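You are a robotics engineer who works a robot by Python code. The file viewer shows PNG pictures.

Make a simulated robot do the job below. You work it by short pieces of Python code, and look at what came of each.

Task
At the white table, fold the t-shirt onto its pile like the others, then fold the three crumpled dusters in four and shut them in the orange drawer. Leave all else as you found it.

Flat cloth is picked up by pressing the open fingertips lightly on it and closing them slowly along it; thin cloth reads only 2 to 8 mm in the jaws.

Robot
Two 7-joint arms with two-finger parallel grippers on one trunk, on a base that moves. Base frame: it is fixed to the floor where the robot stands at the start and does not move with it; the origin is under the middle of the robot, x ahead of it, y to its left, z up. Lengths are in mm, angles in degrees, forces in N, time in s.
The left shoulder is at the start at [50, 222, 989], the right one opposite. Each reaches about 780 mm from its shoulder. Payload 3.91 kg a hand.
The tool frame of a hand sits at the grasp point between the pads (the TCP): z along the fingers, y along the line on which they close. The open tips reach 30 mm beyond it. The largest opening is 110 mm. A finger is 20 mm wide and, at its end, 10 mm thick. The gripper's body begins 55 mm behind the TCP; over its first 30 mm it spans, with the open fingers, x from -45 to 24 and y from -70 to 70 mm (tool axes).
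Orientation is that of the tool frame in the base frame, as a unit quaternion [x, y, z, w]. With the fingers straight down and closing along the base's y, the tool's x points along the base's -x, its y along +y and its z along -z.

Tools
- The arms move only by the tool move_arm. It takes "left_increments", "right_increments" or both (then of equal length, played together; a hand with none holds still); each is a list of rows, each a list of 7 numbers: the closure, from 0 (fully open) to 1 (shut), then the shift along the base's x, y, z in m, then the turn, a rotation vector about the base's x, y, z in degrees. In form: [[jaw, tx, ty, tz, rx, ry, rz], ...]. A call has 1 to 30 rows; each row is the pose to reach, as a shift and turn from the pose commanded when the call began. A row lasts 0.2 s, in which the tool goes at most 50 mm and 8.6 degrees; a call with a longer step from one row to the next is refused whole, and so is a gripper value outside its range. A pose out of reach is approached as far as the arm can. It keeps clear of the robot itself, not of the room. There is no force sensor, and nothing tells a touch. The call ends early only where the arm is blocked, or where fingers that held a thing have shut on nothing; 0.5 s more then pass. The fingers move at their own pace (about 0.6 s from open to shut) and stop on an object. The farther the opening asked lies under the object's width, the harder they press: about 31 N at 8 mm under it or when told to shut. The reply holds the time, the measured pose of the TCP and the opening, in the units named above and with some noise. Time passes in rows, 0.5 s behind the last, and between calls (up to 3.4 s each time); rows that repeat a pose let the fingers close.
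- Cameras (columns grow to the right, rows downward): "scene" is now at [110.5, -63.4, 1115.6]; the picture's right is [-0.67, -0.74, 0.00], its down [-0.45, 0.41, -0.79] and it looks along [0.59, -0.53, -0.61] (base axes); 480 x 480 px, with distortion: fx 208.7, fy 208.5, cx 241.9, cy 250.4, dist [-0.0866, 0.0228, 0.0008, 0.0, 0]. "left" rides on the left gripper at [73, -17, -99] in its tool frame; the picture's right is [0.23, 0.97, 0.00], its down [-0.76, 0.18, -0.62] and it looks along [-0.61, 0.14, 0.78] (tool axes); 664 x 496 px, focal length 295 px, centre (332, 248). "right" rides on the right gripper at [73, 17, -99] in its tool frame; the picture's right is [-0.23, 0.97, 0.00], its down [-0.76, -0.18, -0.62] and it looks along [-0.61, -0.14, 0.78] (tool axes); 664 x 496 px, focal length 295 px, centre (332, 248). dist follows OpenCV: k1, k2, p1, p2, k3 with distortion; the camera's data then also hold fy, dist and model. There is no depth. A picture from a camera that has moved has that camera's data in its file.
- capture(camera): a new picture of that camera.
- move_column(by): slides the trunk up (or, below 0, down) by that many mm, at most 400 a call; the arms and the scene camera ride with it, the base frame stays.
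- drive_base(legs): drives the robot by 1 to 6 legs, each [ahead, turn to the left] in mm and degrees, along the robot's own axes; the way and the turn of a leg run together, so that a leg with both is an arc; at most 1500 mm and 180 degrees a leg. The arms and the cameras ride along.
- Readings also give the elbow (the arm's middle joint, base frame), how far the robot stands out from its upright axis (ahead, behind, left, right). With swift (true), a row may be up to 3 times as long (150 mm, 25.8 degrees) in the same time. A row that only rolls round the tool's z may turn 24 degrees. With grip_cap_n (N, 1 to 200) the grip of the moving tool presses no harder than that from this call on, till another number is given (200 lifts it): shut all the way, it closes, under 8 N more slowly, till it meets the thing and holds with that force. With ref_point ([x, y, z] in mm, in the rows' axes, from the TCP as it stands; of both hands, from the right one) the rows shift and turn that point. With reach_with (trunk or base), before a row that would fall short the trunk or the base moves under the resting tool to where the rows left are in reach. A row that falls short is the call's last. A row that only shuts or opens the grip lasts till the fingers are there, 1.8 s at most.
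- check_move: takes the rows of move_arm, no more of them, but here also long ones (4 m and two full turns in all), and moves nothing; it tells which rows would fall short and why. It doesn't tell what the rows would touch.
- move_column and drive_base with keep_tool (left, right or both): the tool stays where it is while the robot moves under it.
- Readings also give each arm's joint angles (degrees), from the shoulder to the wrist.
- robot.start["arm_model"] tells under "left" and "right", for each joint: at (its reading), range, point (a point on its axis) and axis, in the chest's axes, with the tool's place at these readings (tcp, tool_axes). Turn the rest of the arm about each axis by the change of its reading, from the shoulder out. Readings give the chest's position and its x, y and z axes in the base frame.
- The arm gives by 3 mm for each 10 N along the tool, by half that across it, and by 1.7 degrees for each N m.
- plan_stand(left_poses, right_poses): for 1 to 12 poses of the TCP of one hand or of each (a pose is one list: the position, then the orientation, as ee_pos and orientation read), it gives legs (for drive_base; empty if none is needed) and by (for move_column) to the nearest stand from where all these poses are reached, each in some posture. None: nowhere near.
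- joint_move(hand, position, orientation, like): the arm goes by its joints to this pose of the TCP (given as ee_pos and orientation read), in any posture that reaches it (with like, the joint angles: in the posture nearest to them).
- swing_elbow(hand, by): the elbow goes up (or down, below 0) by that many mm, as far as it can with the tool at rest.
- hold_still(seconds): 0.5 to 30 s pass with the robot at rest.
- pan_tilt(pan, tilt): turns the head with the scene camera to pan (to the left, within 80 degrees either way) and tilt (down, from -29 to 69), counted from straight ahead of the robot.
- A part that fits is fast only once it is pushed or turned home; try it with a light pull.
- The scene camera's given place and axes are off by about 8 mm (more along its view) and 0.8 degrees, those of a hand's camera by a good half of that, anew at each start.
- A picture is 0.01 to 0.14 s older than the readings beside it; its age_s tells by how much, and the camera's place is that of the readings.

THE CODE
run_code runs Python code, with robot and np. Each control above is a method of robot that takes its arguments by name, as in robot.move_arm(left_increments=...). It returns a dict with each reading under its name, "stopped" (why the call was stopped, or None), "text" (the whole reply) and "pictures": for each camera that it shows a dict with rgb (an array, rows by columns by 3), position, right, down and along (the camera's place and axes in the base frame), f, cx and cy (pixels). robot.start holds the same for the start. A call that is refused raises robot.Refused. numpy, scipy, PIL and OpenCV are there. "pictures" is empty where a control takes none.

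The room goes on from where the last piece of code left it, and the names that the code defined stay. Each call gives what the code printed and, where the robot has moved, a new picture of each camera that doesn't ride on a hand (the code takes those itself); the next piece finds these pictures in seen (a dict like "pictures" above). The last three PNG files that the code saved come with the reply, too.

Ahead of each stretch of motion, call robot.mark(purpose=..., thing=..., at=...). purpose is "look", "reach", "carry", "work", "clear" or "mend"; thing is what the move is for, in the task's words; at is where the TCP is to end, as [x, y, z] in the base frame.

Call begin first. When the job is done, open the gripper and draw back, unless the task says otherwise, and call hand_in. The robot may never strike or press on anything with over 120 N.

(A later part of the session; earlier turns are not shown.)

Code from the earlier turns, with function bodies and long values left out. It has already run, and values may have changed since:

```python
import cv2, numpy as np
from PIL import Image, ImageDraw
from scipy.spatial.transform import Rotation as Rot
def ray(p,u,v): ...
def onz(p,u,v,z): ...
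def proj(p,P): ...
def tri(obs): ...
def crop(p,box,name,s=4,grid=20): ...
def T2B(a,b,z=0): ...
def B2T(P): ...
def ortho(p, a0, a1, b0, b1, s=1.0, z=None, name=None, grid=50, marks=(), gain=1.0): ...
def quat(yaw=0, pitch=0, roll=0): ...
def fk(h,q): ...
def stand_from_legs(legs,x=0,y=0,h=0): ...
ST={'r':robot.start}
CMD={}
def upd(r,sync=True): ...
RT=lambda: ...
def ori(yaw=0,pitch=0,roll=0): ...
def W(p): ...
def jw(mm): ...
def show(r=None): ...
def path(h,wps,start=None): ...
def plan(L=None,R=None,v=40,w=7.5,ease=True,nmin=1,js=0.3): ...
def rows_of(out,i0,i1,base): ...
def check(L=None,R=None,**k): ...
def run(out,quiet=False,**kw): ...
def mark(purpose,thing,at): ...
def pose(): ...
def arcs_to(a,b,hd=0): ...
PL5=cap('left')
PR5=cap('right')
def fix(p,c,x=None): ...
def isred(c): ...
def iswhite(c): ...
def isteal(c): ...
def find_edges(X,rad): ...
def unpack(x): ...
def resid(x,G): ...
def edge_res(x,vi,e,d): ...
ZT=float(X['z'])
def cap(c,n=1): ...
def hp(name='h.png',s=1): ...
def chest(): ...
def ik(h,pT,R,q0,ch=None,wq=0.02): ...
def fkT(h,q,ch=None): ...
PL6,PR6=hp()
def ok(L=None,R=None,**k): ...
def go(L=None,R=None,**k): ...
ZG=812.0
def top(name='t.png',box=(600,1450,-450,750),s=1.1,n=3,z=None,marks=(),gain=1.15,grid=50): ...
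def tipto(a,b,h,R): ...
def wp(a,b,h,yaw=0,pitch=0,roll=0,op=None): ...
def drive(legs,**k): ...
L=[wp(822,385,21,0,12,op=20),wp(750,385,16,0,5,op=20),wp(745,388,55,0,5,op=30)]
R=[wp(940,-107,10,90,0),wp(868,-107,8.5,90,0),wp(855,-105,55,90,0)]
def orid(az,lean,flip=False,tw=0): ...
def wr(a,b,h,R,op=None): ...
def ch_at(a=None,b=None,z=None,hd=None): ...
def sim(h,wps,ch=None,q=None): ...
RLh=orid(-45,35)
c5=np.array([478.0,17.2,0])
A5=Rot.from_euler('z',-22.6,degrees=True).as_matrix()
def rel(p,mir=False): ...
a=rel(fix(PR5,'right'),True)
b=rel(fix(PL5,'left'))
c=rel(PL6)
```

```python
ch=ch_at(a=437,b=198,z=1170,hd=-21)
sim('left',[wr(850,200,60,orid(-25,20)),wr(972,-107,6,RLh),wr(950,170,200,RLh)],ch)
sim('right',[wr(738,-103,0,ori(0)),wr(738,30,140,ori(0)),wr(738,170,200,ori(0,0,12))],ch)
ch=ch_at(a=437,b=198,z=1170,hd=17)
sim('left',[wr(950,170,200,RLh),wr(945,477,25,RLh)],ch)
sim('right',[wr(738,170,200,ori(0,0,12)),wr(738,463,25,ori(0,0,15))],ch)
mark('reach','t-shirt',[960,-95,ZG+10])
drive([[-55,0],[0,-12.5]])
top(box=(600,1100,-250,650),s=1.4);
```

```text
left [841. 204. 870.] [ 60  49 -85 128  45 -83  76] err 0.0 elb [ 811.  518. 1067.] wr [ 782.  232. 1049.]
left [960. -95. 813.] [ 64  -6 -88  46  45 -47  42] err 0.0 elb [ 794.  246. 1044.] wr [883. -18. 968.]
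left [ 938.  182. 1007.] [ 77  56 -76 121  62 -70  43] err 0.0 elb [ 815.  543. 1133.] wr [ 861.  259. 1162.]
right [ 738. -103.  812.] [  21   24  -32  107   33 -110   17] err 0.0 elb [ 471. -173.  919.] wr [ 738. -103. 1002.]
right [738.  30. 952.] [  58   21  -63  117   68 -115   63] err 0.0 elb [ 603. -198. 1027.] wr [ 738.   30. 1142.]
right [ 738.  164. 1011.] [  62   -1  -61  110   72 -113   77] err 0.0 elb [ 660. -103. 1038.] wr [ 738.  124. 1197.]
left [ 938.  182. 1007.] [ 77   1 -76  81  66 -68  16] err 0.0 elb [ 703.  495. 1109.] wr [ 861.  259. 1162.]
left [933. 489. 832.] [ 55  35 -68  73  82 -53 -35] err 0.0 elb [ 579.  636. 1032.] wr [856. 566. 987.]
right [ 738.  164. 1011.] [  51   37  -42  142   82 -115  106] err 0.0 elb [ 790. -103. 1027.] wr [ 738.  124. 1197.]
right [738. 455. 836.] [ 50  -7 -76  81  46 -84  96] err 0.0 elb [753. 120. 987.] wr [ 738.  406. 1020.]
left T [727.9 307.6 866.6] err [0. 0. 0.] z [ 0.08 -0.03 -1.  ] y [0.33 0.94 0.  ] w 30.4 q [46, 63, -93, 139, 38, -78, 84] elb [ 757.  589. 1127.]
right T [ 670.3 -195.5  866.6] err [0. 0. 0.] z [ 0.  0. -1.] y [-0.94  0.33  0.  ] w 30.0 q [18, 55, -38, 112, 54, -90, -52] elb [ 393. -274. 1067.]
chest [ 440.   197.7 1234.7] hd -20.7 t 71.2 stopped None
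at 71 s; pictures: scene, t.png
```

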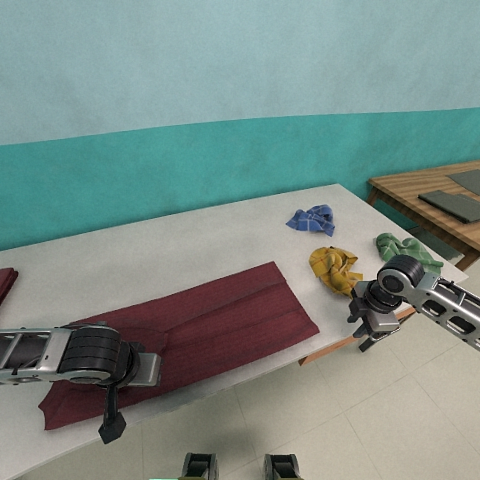

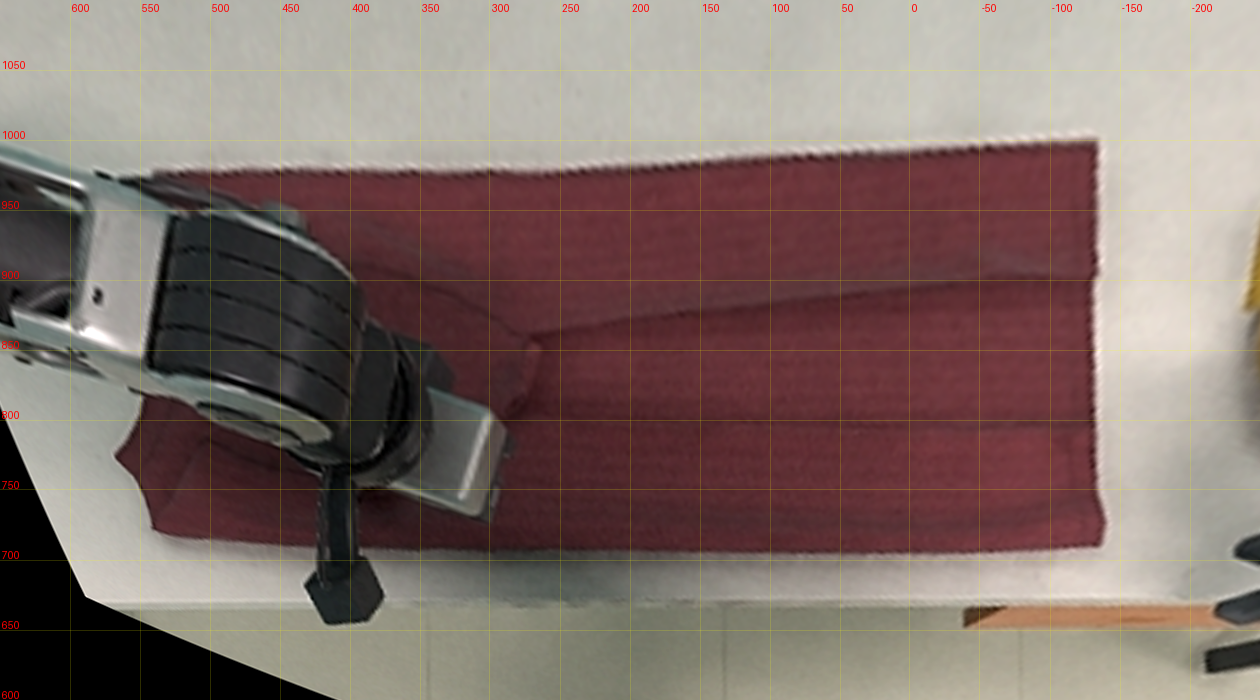

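```python
L=[wr(850,110,85,orid(-30,20),50),wr(972,-107,72,RLh,50)]
R=[wr(715,-140,72,ori(35),44),wr(740,-103,66,ori(0),44)]
go(L,R,v=42)
upd(robot.move_column(by=-50)); show()
l,r=hp(s=1.2)
def two(l,bl,r,br,name='c.png',s=3,z=None,gain=1.2):
    ortho(l,*bl,s,name='/tmp/a.png',grid=20,z=z,gain=gain); ortho(r,*br,s,name='/tmp/b.png',grid=20,z=z,gain=gain)
    a=Image.open('/tmp/a.png');b=Image.open('/tmp/b.png');c=Image.new('RGB',(a.width+b.width,max(a.height,b.height)));c.paste(a,(0,0));c.paste(b,(a.width,0));c.save(name)
two(l,(860,1060,-200,0),r,(650,850,-200,0),z=ZT+3)
```

```text
left T [959.5 -94.7 879.2] err [-0.3  0.1  0.6] z [ 0.41 -0.4  -0.82] y [0.71 0.71 0.01] w 49.5 q [64, -6, -86, 47, 43, -49, 41] elb [ 795.  247. 1106.]
right T [ 739.8 -103.1  878.1] err [-0.2 -0.1  0.1] z [-0. -0. -1.] y [ 0.  1. -0.] w 44.5 q [26, 31, -40, 107, 41, -105, 25] elb [ 477. -207. 1007.]
chest [ 440.   197.7 1234.7] hd -20.7 t 74.3 stopped None
left T [959.6 -94.8 829.5] err [0. 0. 0.] z [ 0.41 -0.4  -0.82] y [0.71 0.71 0.  ] w 49.5 q [64, -6, -86, 48, 43, -49, 42] elb [ 796.  247. 1057.]
right T [ 739.8 -103.1  828.3] err [0. 0. 0.] z [ 0. -0. -1.] y [ 0.  1. -0.] w 44.5 q [26, 31, -40, 108, 42, -105, 25] elb [ 478. -208.  957.]
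chest [ 439.9  197.6 1184.2] hd -20.7 t 75.5 stopped None
at 75 s; pictures: scene, a.png, b.png, c.png
```

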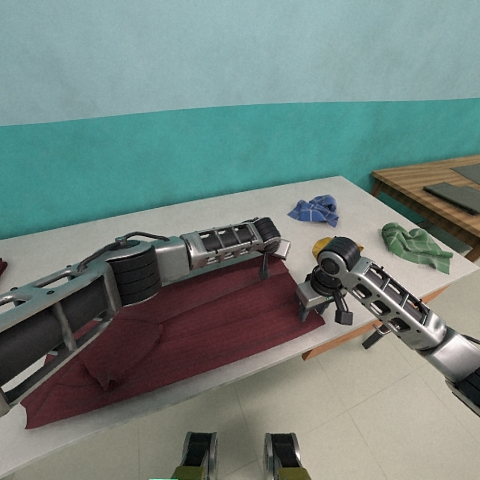

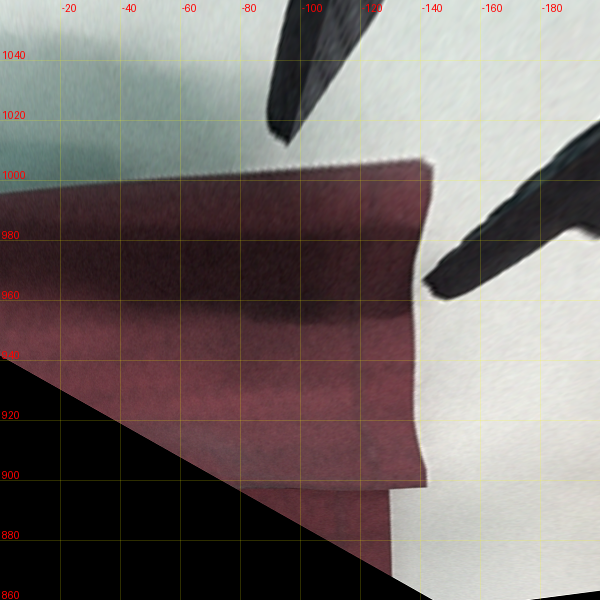

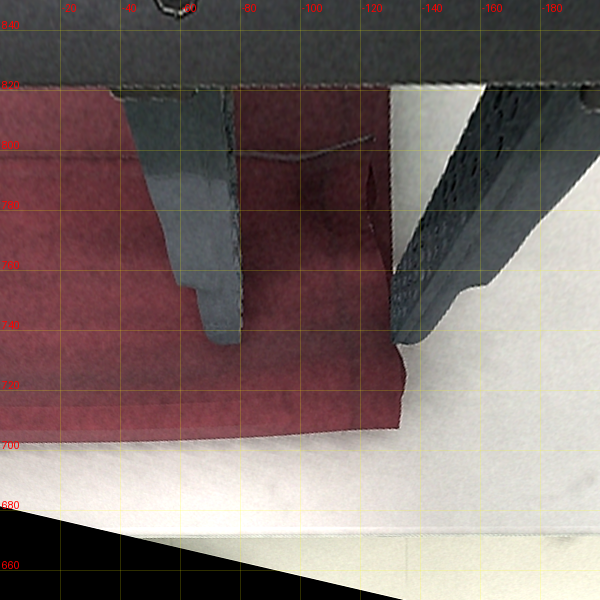

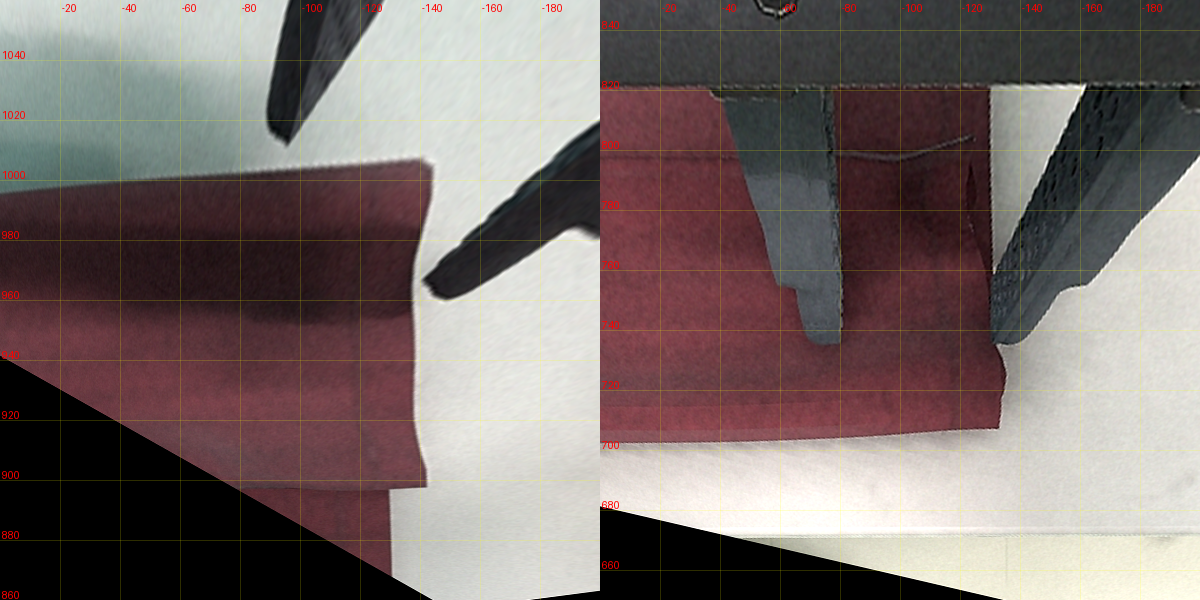

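```python
mark('work','t-shirt',[957,-92,ZG])
go([wr(970,-104,5.7,RLh,50)],[wr(738,-100,0,ori(0),44)],v=9,ease=False)
eL=B2T(ST['r']['left_ee_pos'])[2]-B2T(CMD['left'][0])[2]; eR=B2T(ST['r']['right_ee_pos'])[2]-B2T(CMD['right'][0])[2]
print(eL,eR); hp(s=1.2);
```

```text
left T [957.4 -92.6 814.9] err [-0.5 -0.7  2.6] z [ 0.41 -0.41 -0.81] y [ 0.71  0.71 -0.  ] w 49.5 q [62, -6, -87, 46, 42, -46, 42] elb [ 792.  248. 1049.]
right T [ 738.3 -100.9  815. ] err [ 0.3 -0.9  3. ] z [ 0.  0. -1.] y [0. 1. 0.] w 44.5 q [25, 31, -41, 106, 40, -103, 24] elb [ 474. -205.  954.]
chest [ 439.2  198.1 1184.5] hd -20.7 t 76.1 stopped None
2.62543867133013 3.0
at 76 s; pictures: scene, h.png
```

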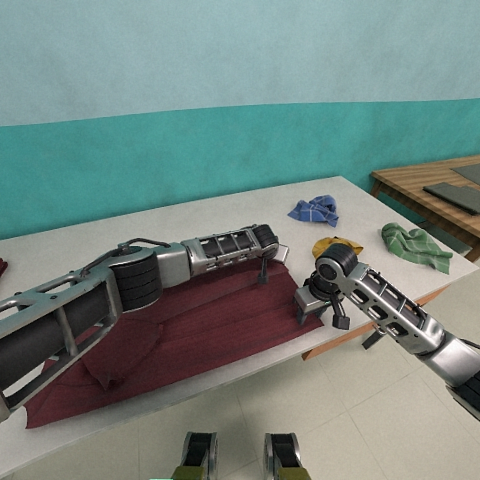

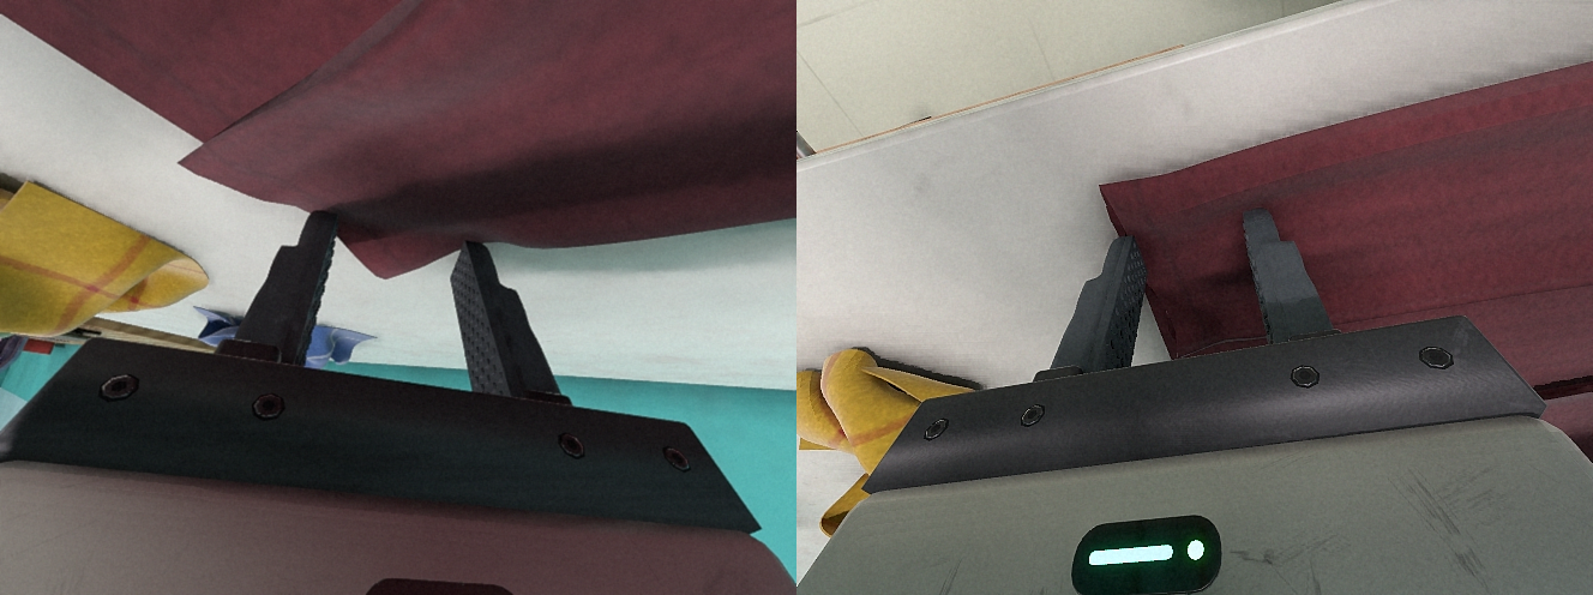

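```python
go([wr(959,-93,6.5,RLh,14),wr(956,-90,7.5,RLh,0),wr(955,-86,24,RLh,0)],[wr(738,-85,1,ori(0),14),wr(738,-82,2,ori(0),0),wr(738,-78,18,ori(0),0)],v=[5,5,9],js=0.06,ease=False)
hp(s=1.2); top(box=(600,1100,-250,650),s=1.4);
```

```text
left T [942.9 -73.3 830.2] err [ 0.   0.5 -0.4] z [ 0.4  -0.41 -0.82] y [ 0.71  0.71 -0.  ] w 6.2 q [63, 1, -86, 60, 39, -53, 47] elb [ 808.  280. 1049.]
right T [738.  -77.8 830.1] err [-0.   0.2  0.1] z [-0.  0. -1.] y [0. 1. 0.] w 3.1 q [27, 30, -44, 109, 41, -106, 29] elb [ 485. -202.  955.]
chest [ 440.   197.8 1184.8] hd -20.7 t 78.6 stopped None
at 79 s; pictures: scene, h.png, t.png
```

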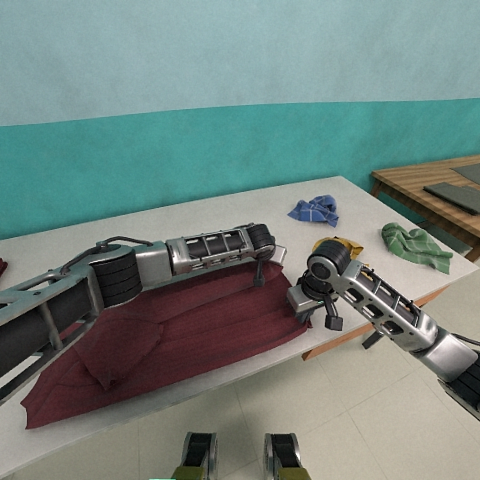

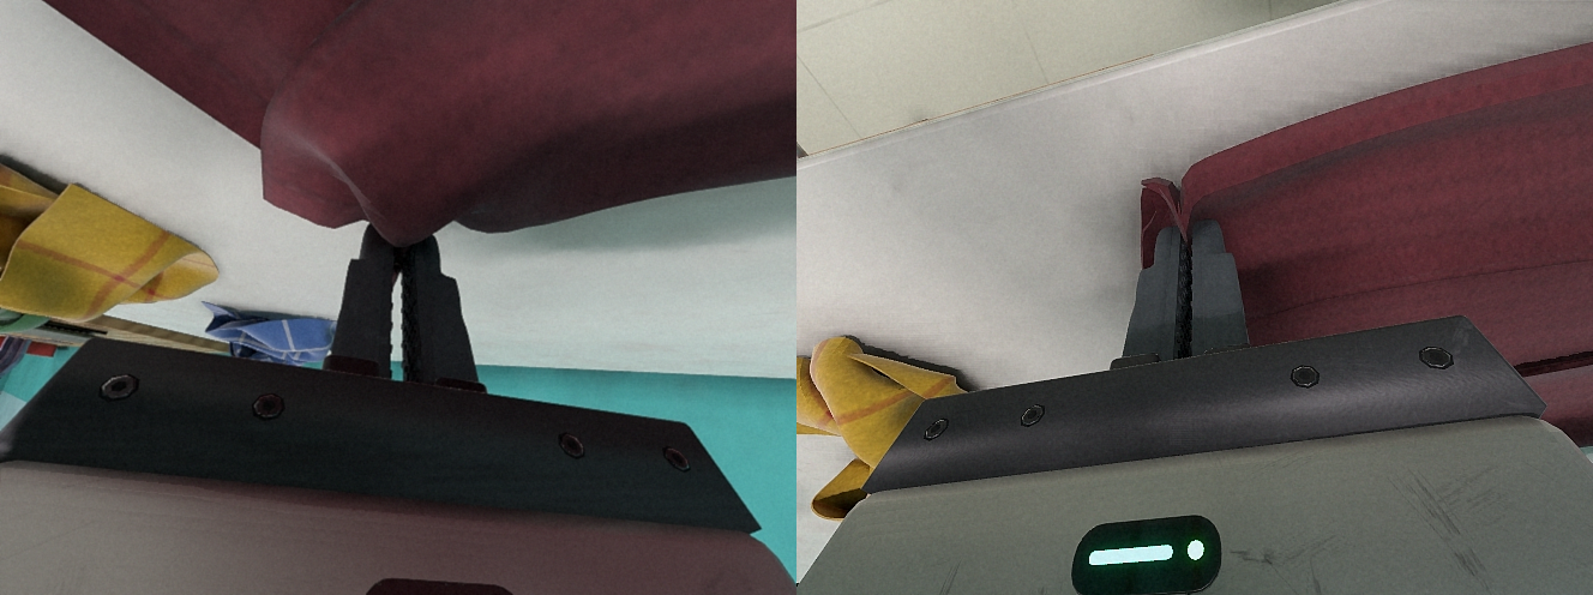

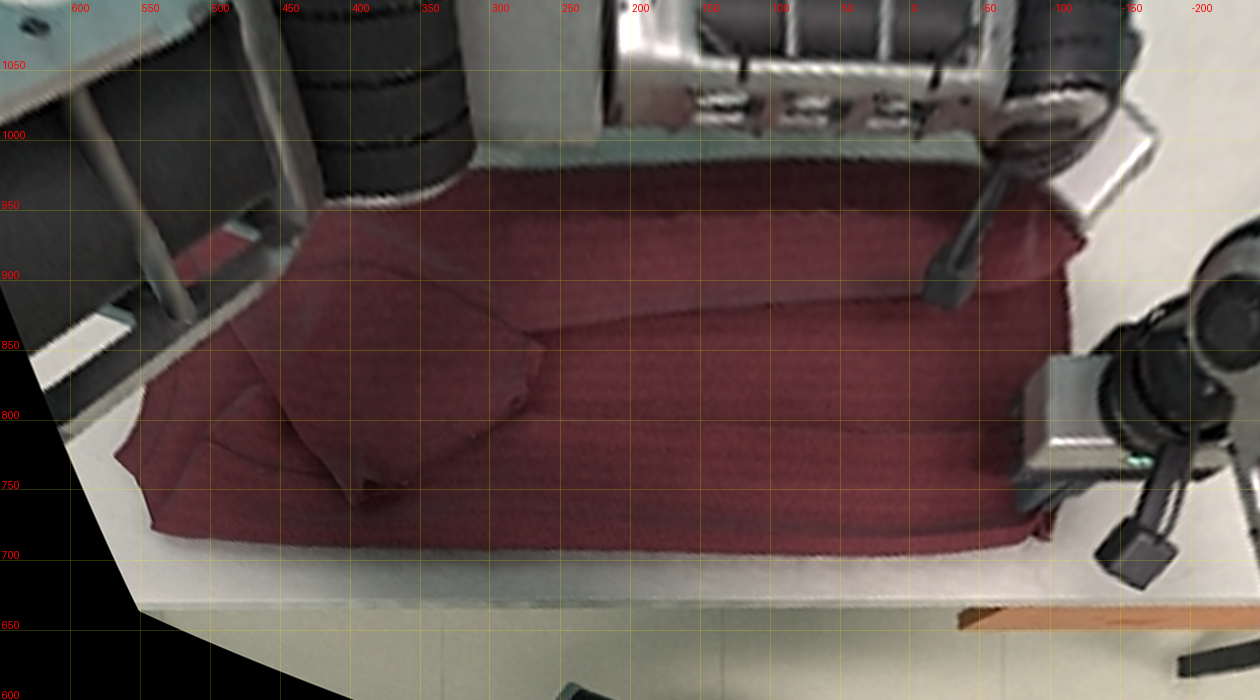

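```python
L=[wr(955,-55,80,RLh),wr(953,30,145,RLh),wr(950,170,190,RLh)]
R=[wr(737,-48,75,ori(0)),wr(736,35,140,ori(0,0,6)),wr(736,170,185,ori(0,0,14))]
mark('work','t-shirt',L[-1][0])
go(L,R,v=28)
hp(s=1.2); p=cap('scene',3); crop(p,(60,180,400,460),'a.png',3.5,0)
```

```text
left T [937.6 182.  996.1] err [-0.2 -0.2 -0.5] z [ 0.4  -0.41 -0.82] y [ 0.71  0.7  -0.  ] w 5.9 q [72, 56, -76, 121, 58, -68, 43] elb [ 815.  544. 1132.]
right T [736.3 162.5 995.9] err [ 0.3 -0.3 -0.2] z [-0.    0.25 -0.97] y [0.01 0.97 0.25] w 3.5 q [69, 8, -73, 112, 78, -97, 79] elb [ 663. -146. 1083.]
chest [ 440.   197.5 1183.7] hd -20.7 t 81.8 stopped None
at 82 s; pictures: scene, h.png, a.png
```

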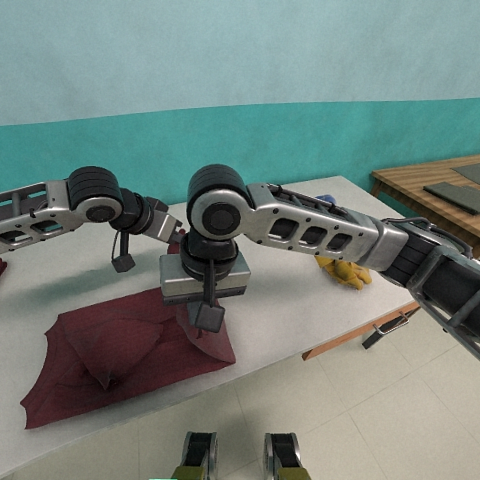

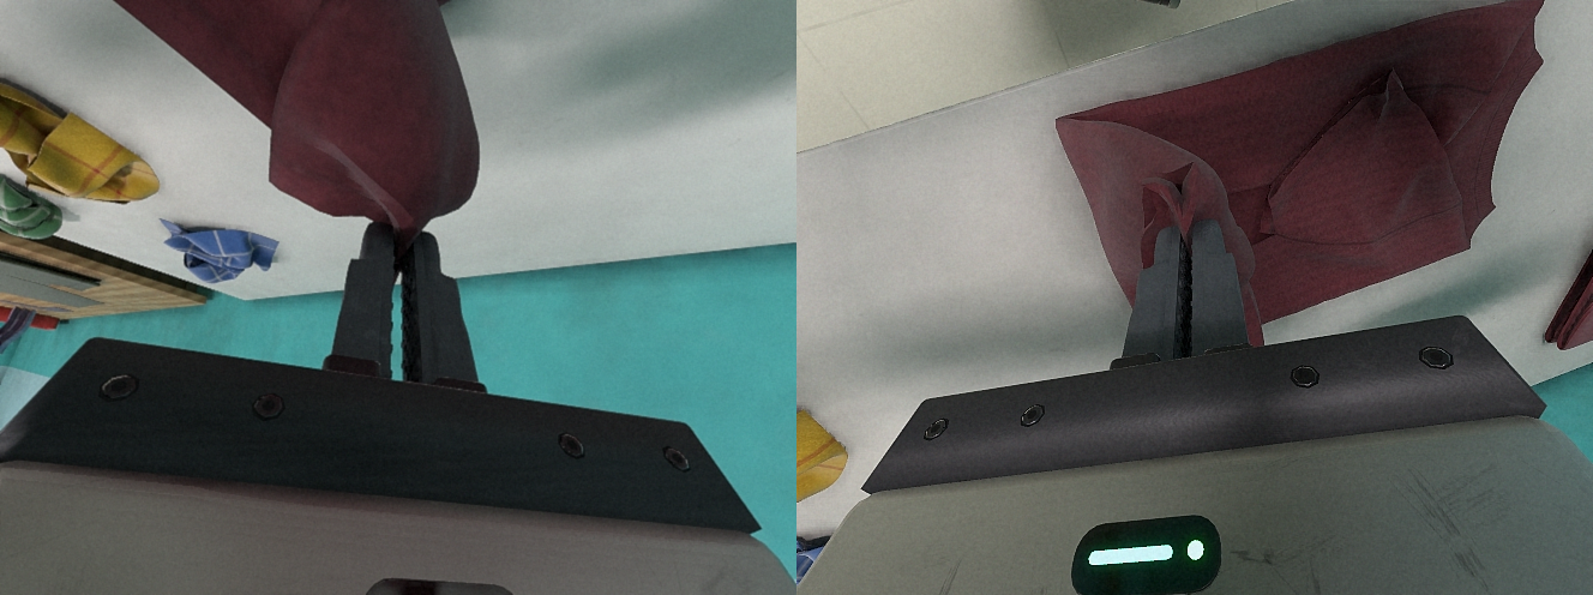

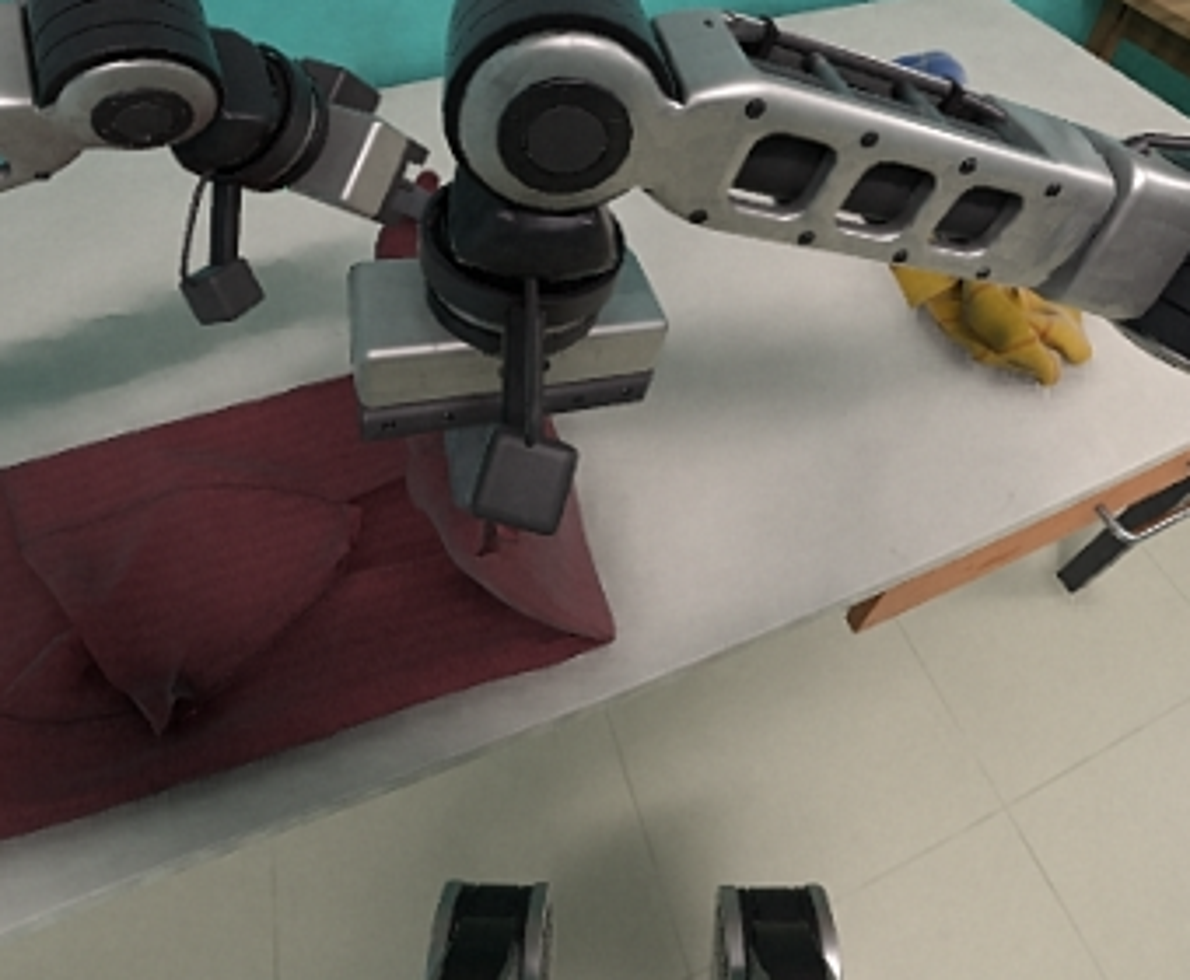

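```python
mark('work','t-shirt',[945,470,ZG+25])
drive([[0,37]],keep_tool='both')
L=[wr(948,300,180,RLh),wr(945,410,115,RLh),wr(944,474,38,RLh)]
R=[wr(738,300,175,ori(0,0,14)),wr(740,402,110,ori(0,0,12)),wr(741,462,32,ori(0,0,8))]
go(L,R,v=[28,28,20])
hp(s=1.2); top(box=(600,1100,0,750),s=1.6);
```

```text
left T [937.4 172.  995.7] err [0. 0. 0.] z [ 0.4  -0.41 -0.82] y [ 0.72  0.7  -0.  ] w 5.9 q [78, 3, -81, 82, 66, -63, 19] elb [ 714.  497. 1124.]
right T [735.6 156.5 995.5] err [0. 0. 0.] z [ 0.01  0.24 -0.97] y [0.01 0.97 0.24] w 3.1 q [60, 48, -60, 144, 79, -96, 104] elb [ 781. -159. 1086.]
chest [ 440.1  197.5 1184.7] hd 15.1 t 88.2 stopped None
left T [931.1 485.8 844.7] err [-0.7 -0.3  0.1] z [ 0.41 -0.41 -0.82] y [ 0.71  0.71 -0.  ] w 4.3 q [59, 40, -77, 77, 87, -47, -32] elb [ 586.  650. 1065.]
right T [741.1 457.9 844.1] err [0.1 0.1 0.4] z [-0.    0.14 -0.99] y [0.   0.99 0.14] w 3.5 q [59, -13, -85, 71, 57, -83, 98] elb [ 761.  144. 1039.]
chest [ 440.   197.5 1184.2] hd 15.1 t 92.1 stopped None
at 92 s; pictures: scene, h.png, t.png
```

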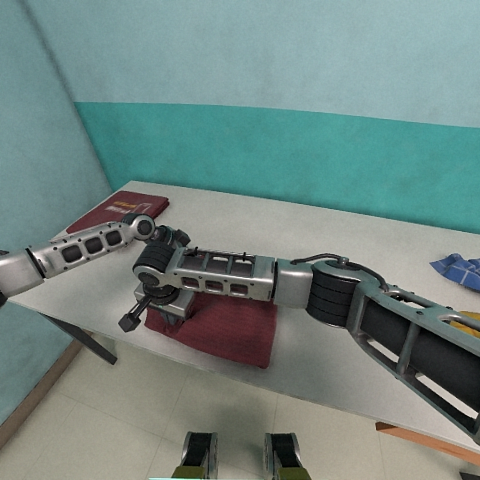

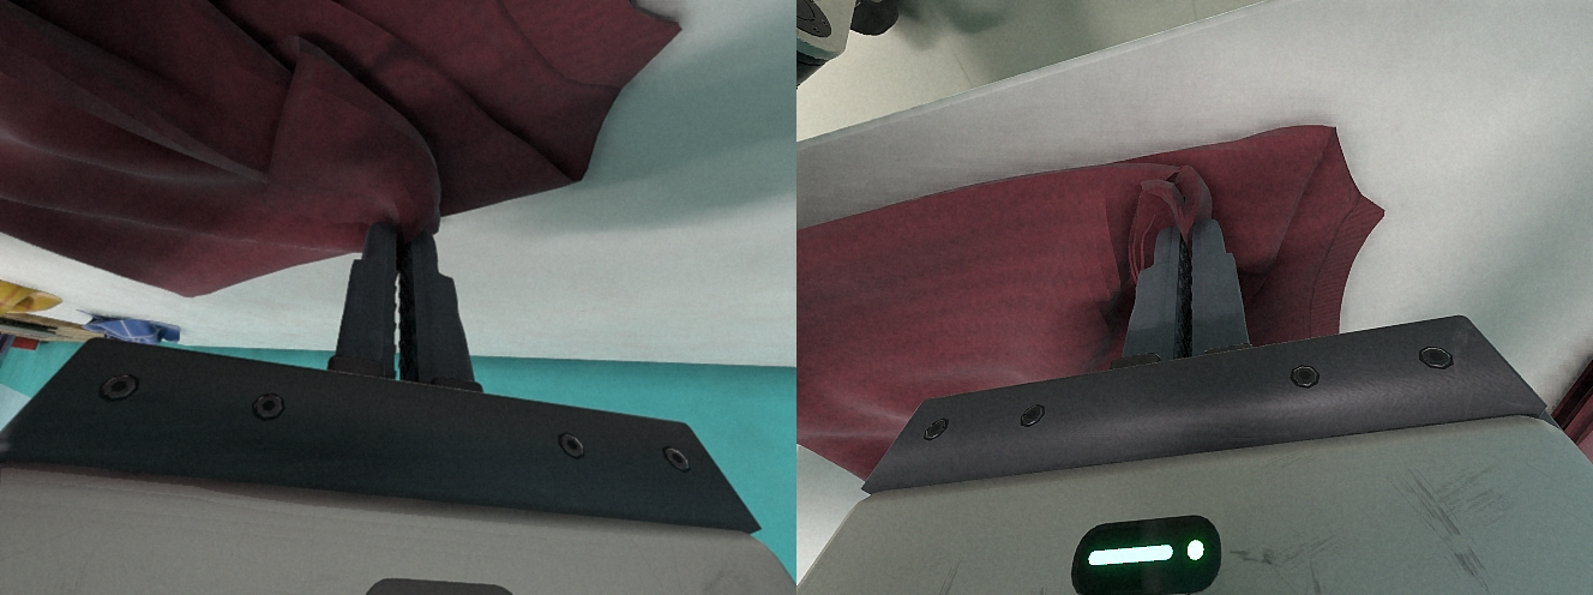

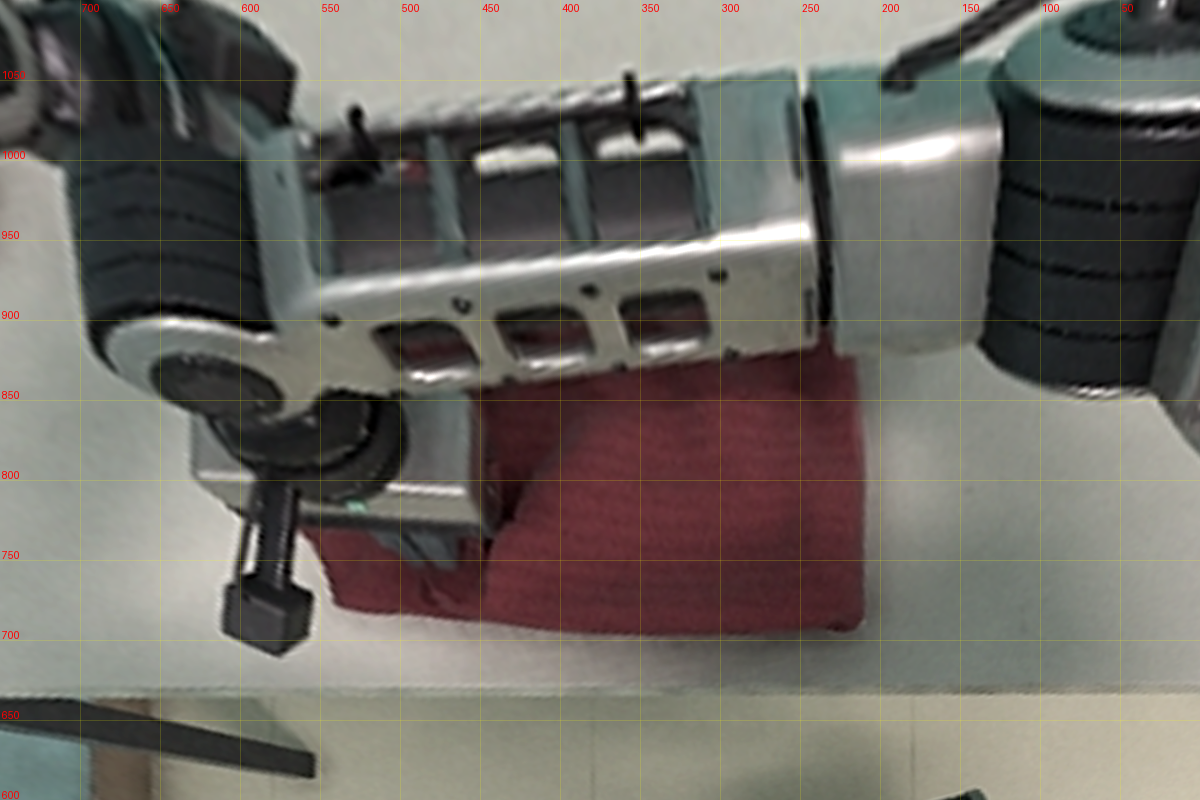

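```python
L=[wr(946,468,27,RLh),wr(946,476,36,orid(-45,28),34)]
R=[wr(740,456,24,ori(0,0,4)),wr(740,470,28,ori(0,0,0),32)]
mark('clear','t-shirt',L[-1][0])
go(L,R,v=8,js=0.1)
l,r=hp(s=1.2); two(l,(780,1030,350,600),r,(660,910,350,600),z=ZT+15,gain=1.6,s=2.6)
```

```text
left T [935.8 486.5 844.6] err [-0.2  0.5  0.1] z [ 0.33 -0.33 -0.88] y [ 0.71  0.71 -0.  ] w 33.5 q [63, 37, -79, 74, 84, -54, -28] elb [ 605.  640. 1074.]
right T [739.6 470.  840.3] err [-0.4 -0.   0.3] z [ 0. -0. -1.] y [ 0.  1. -0.] w 32.0 q [61, -22, -86, 56, 59, -88, 93] elb [ 739.  182. 1054.]
chest [ 440.   197.6 1184.2] hd 15.1 t 93.8 stopped None
at 94 s; pictures: scene, a.png, b.png, c.png
```

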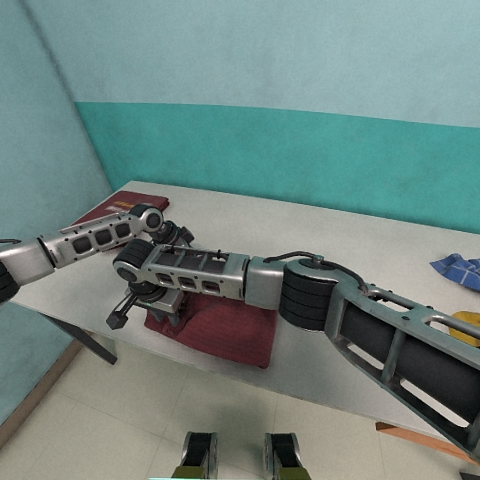

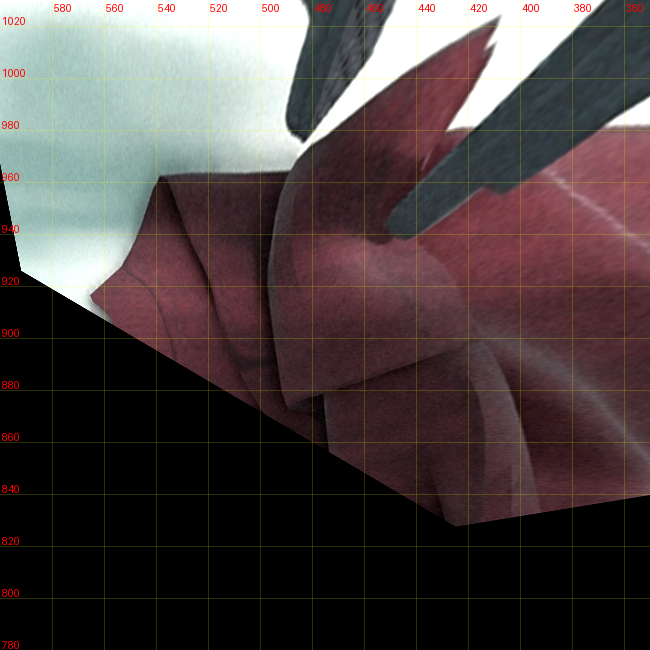

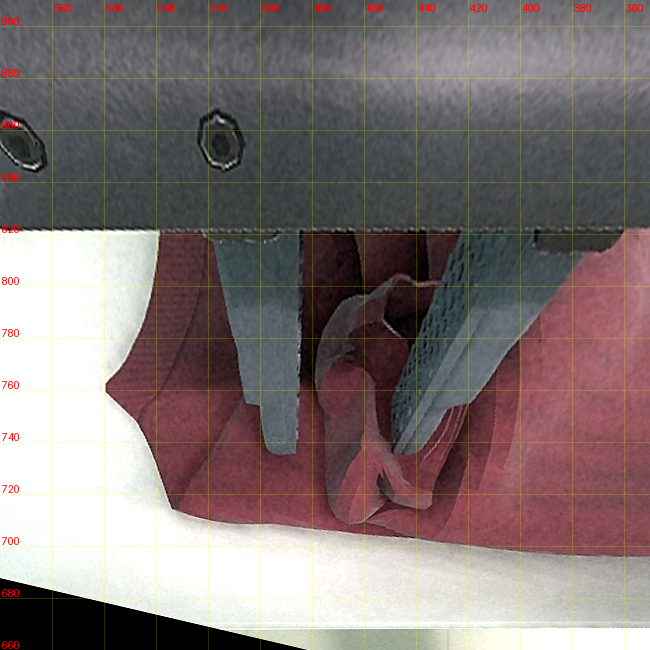

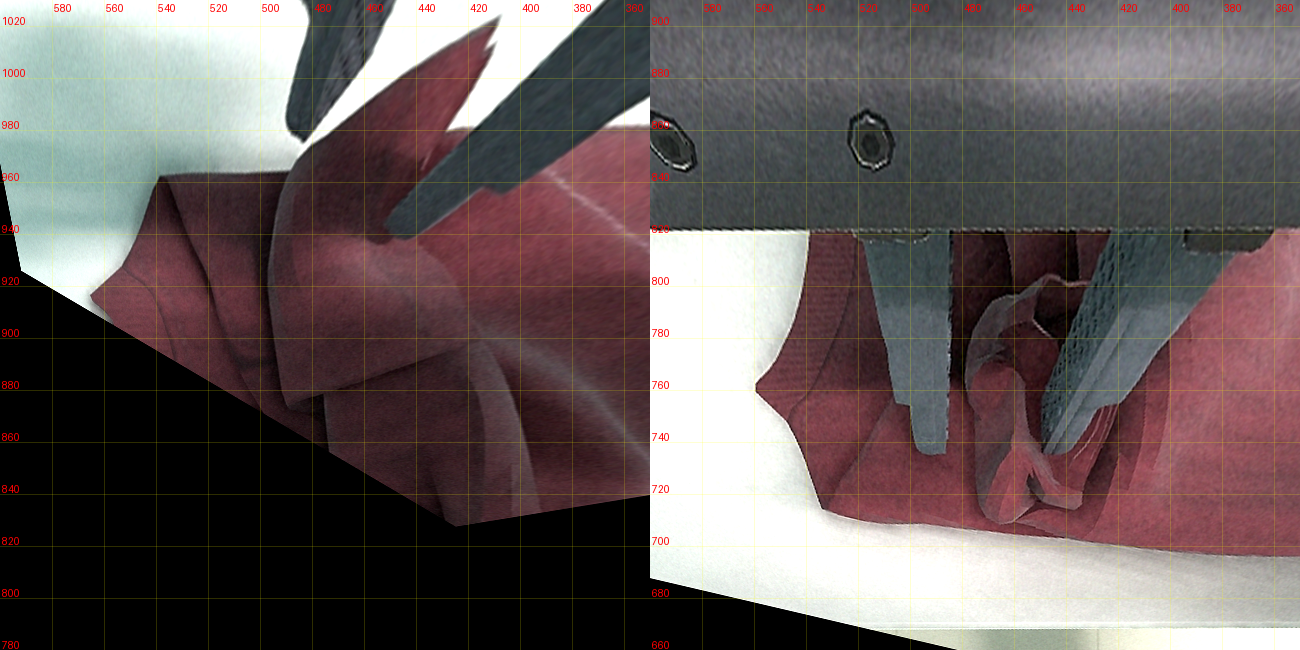

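```python
def bright(p,g=0.7):
    q=dict(p); q['rgb']=(255*(p['rgb']/255.)**g).astype(np.uint8); return q
l=cap('left',3); r=cap('right',3)
crop(bright(l),(0,0,664,300),'a.png',2,40); crop(bright(r),(120,60,560,300),'b.png',3,40)
```

```text
at 94 s; pictures: a.png, b.png
```

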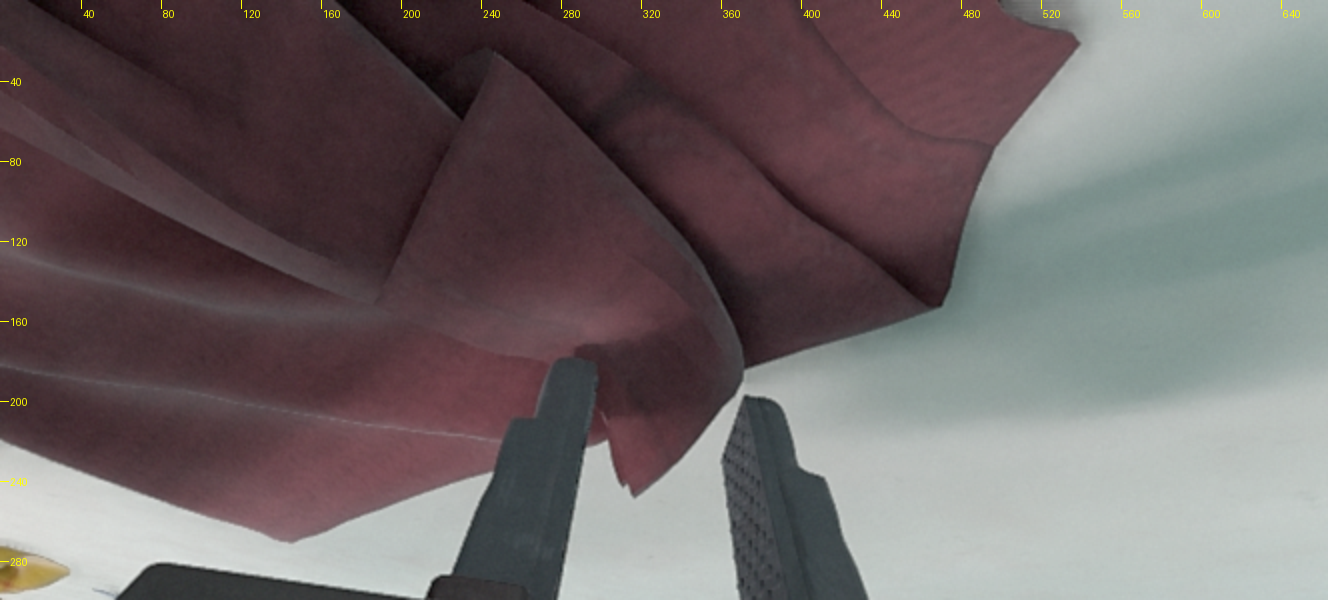

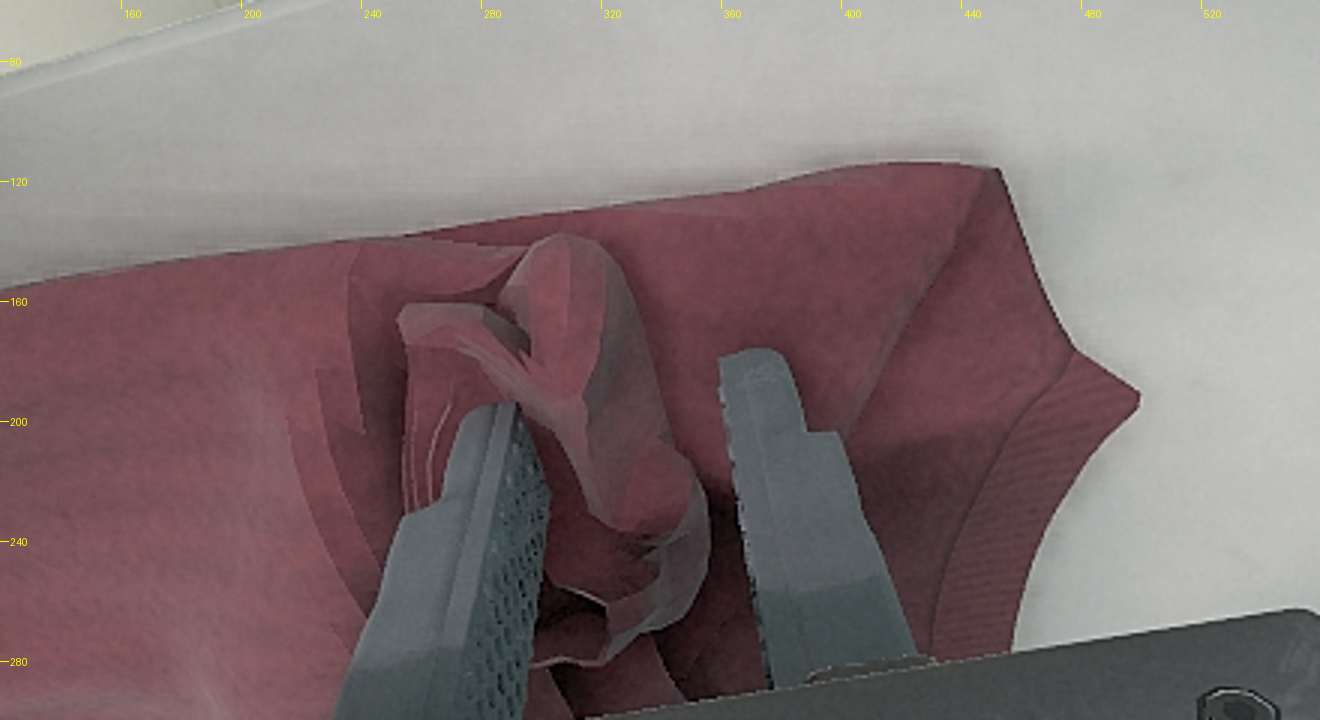

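```python
L=[wr(946,480,75,orid(-45,22),34),wr(860,610,110,ori(-90),34)]
R=[wr(740,468,70,ori(0),32),wr(760,230,150,ori(70),32)]
mark('clear','t-shirt',L[-1][0])
go(L,R,v=[30,42])
l,r=hp(s=1.2); p=top(box=(620,1050,150,650),s=2.2,z=ZT+12,gain=1.5)
ortho(l,660,1020,300,620,3,z=ZT+15,name='a.png',gain=1.6,grid=20)
```

```text
left T [859.4 609.8 922.5] err [-0.6 -0.2  0.5] z [-0. -0. -1.] y [ 1. -0. -0.] w 33.5 q [78, 48, -85, 80, 83, -85, -72] elb [ 581.  679. 1141.]
right T [760.  230.2 962.4] err [0.  0.2 0.4] z [ 0.  0. -1.] y [-0.94  0.34 -0.  ] w 32.0 q [72, 26, -79, 122, 78, -101, 38] elb [ 830.  -46. 1103.]
chest [ 440.   197.5 1184. ] hd 15.1 t 96.7 stopped None
at 97 s; pictures: scene, h.png, t.png, a.png
```

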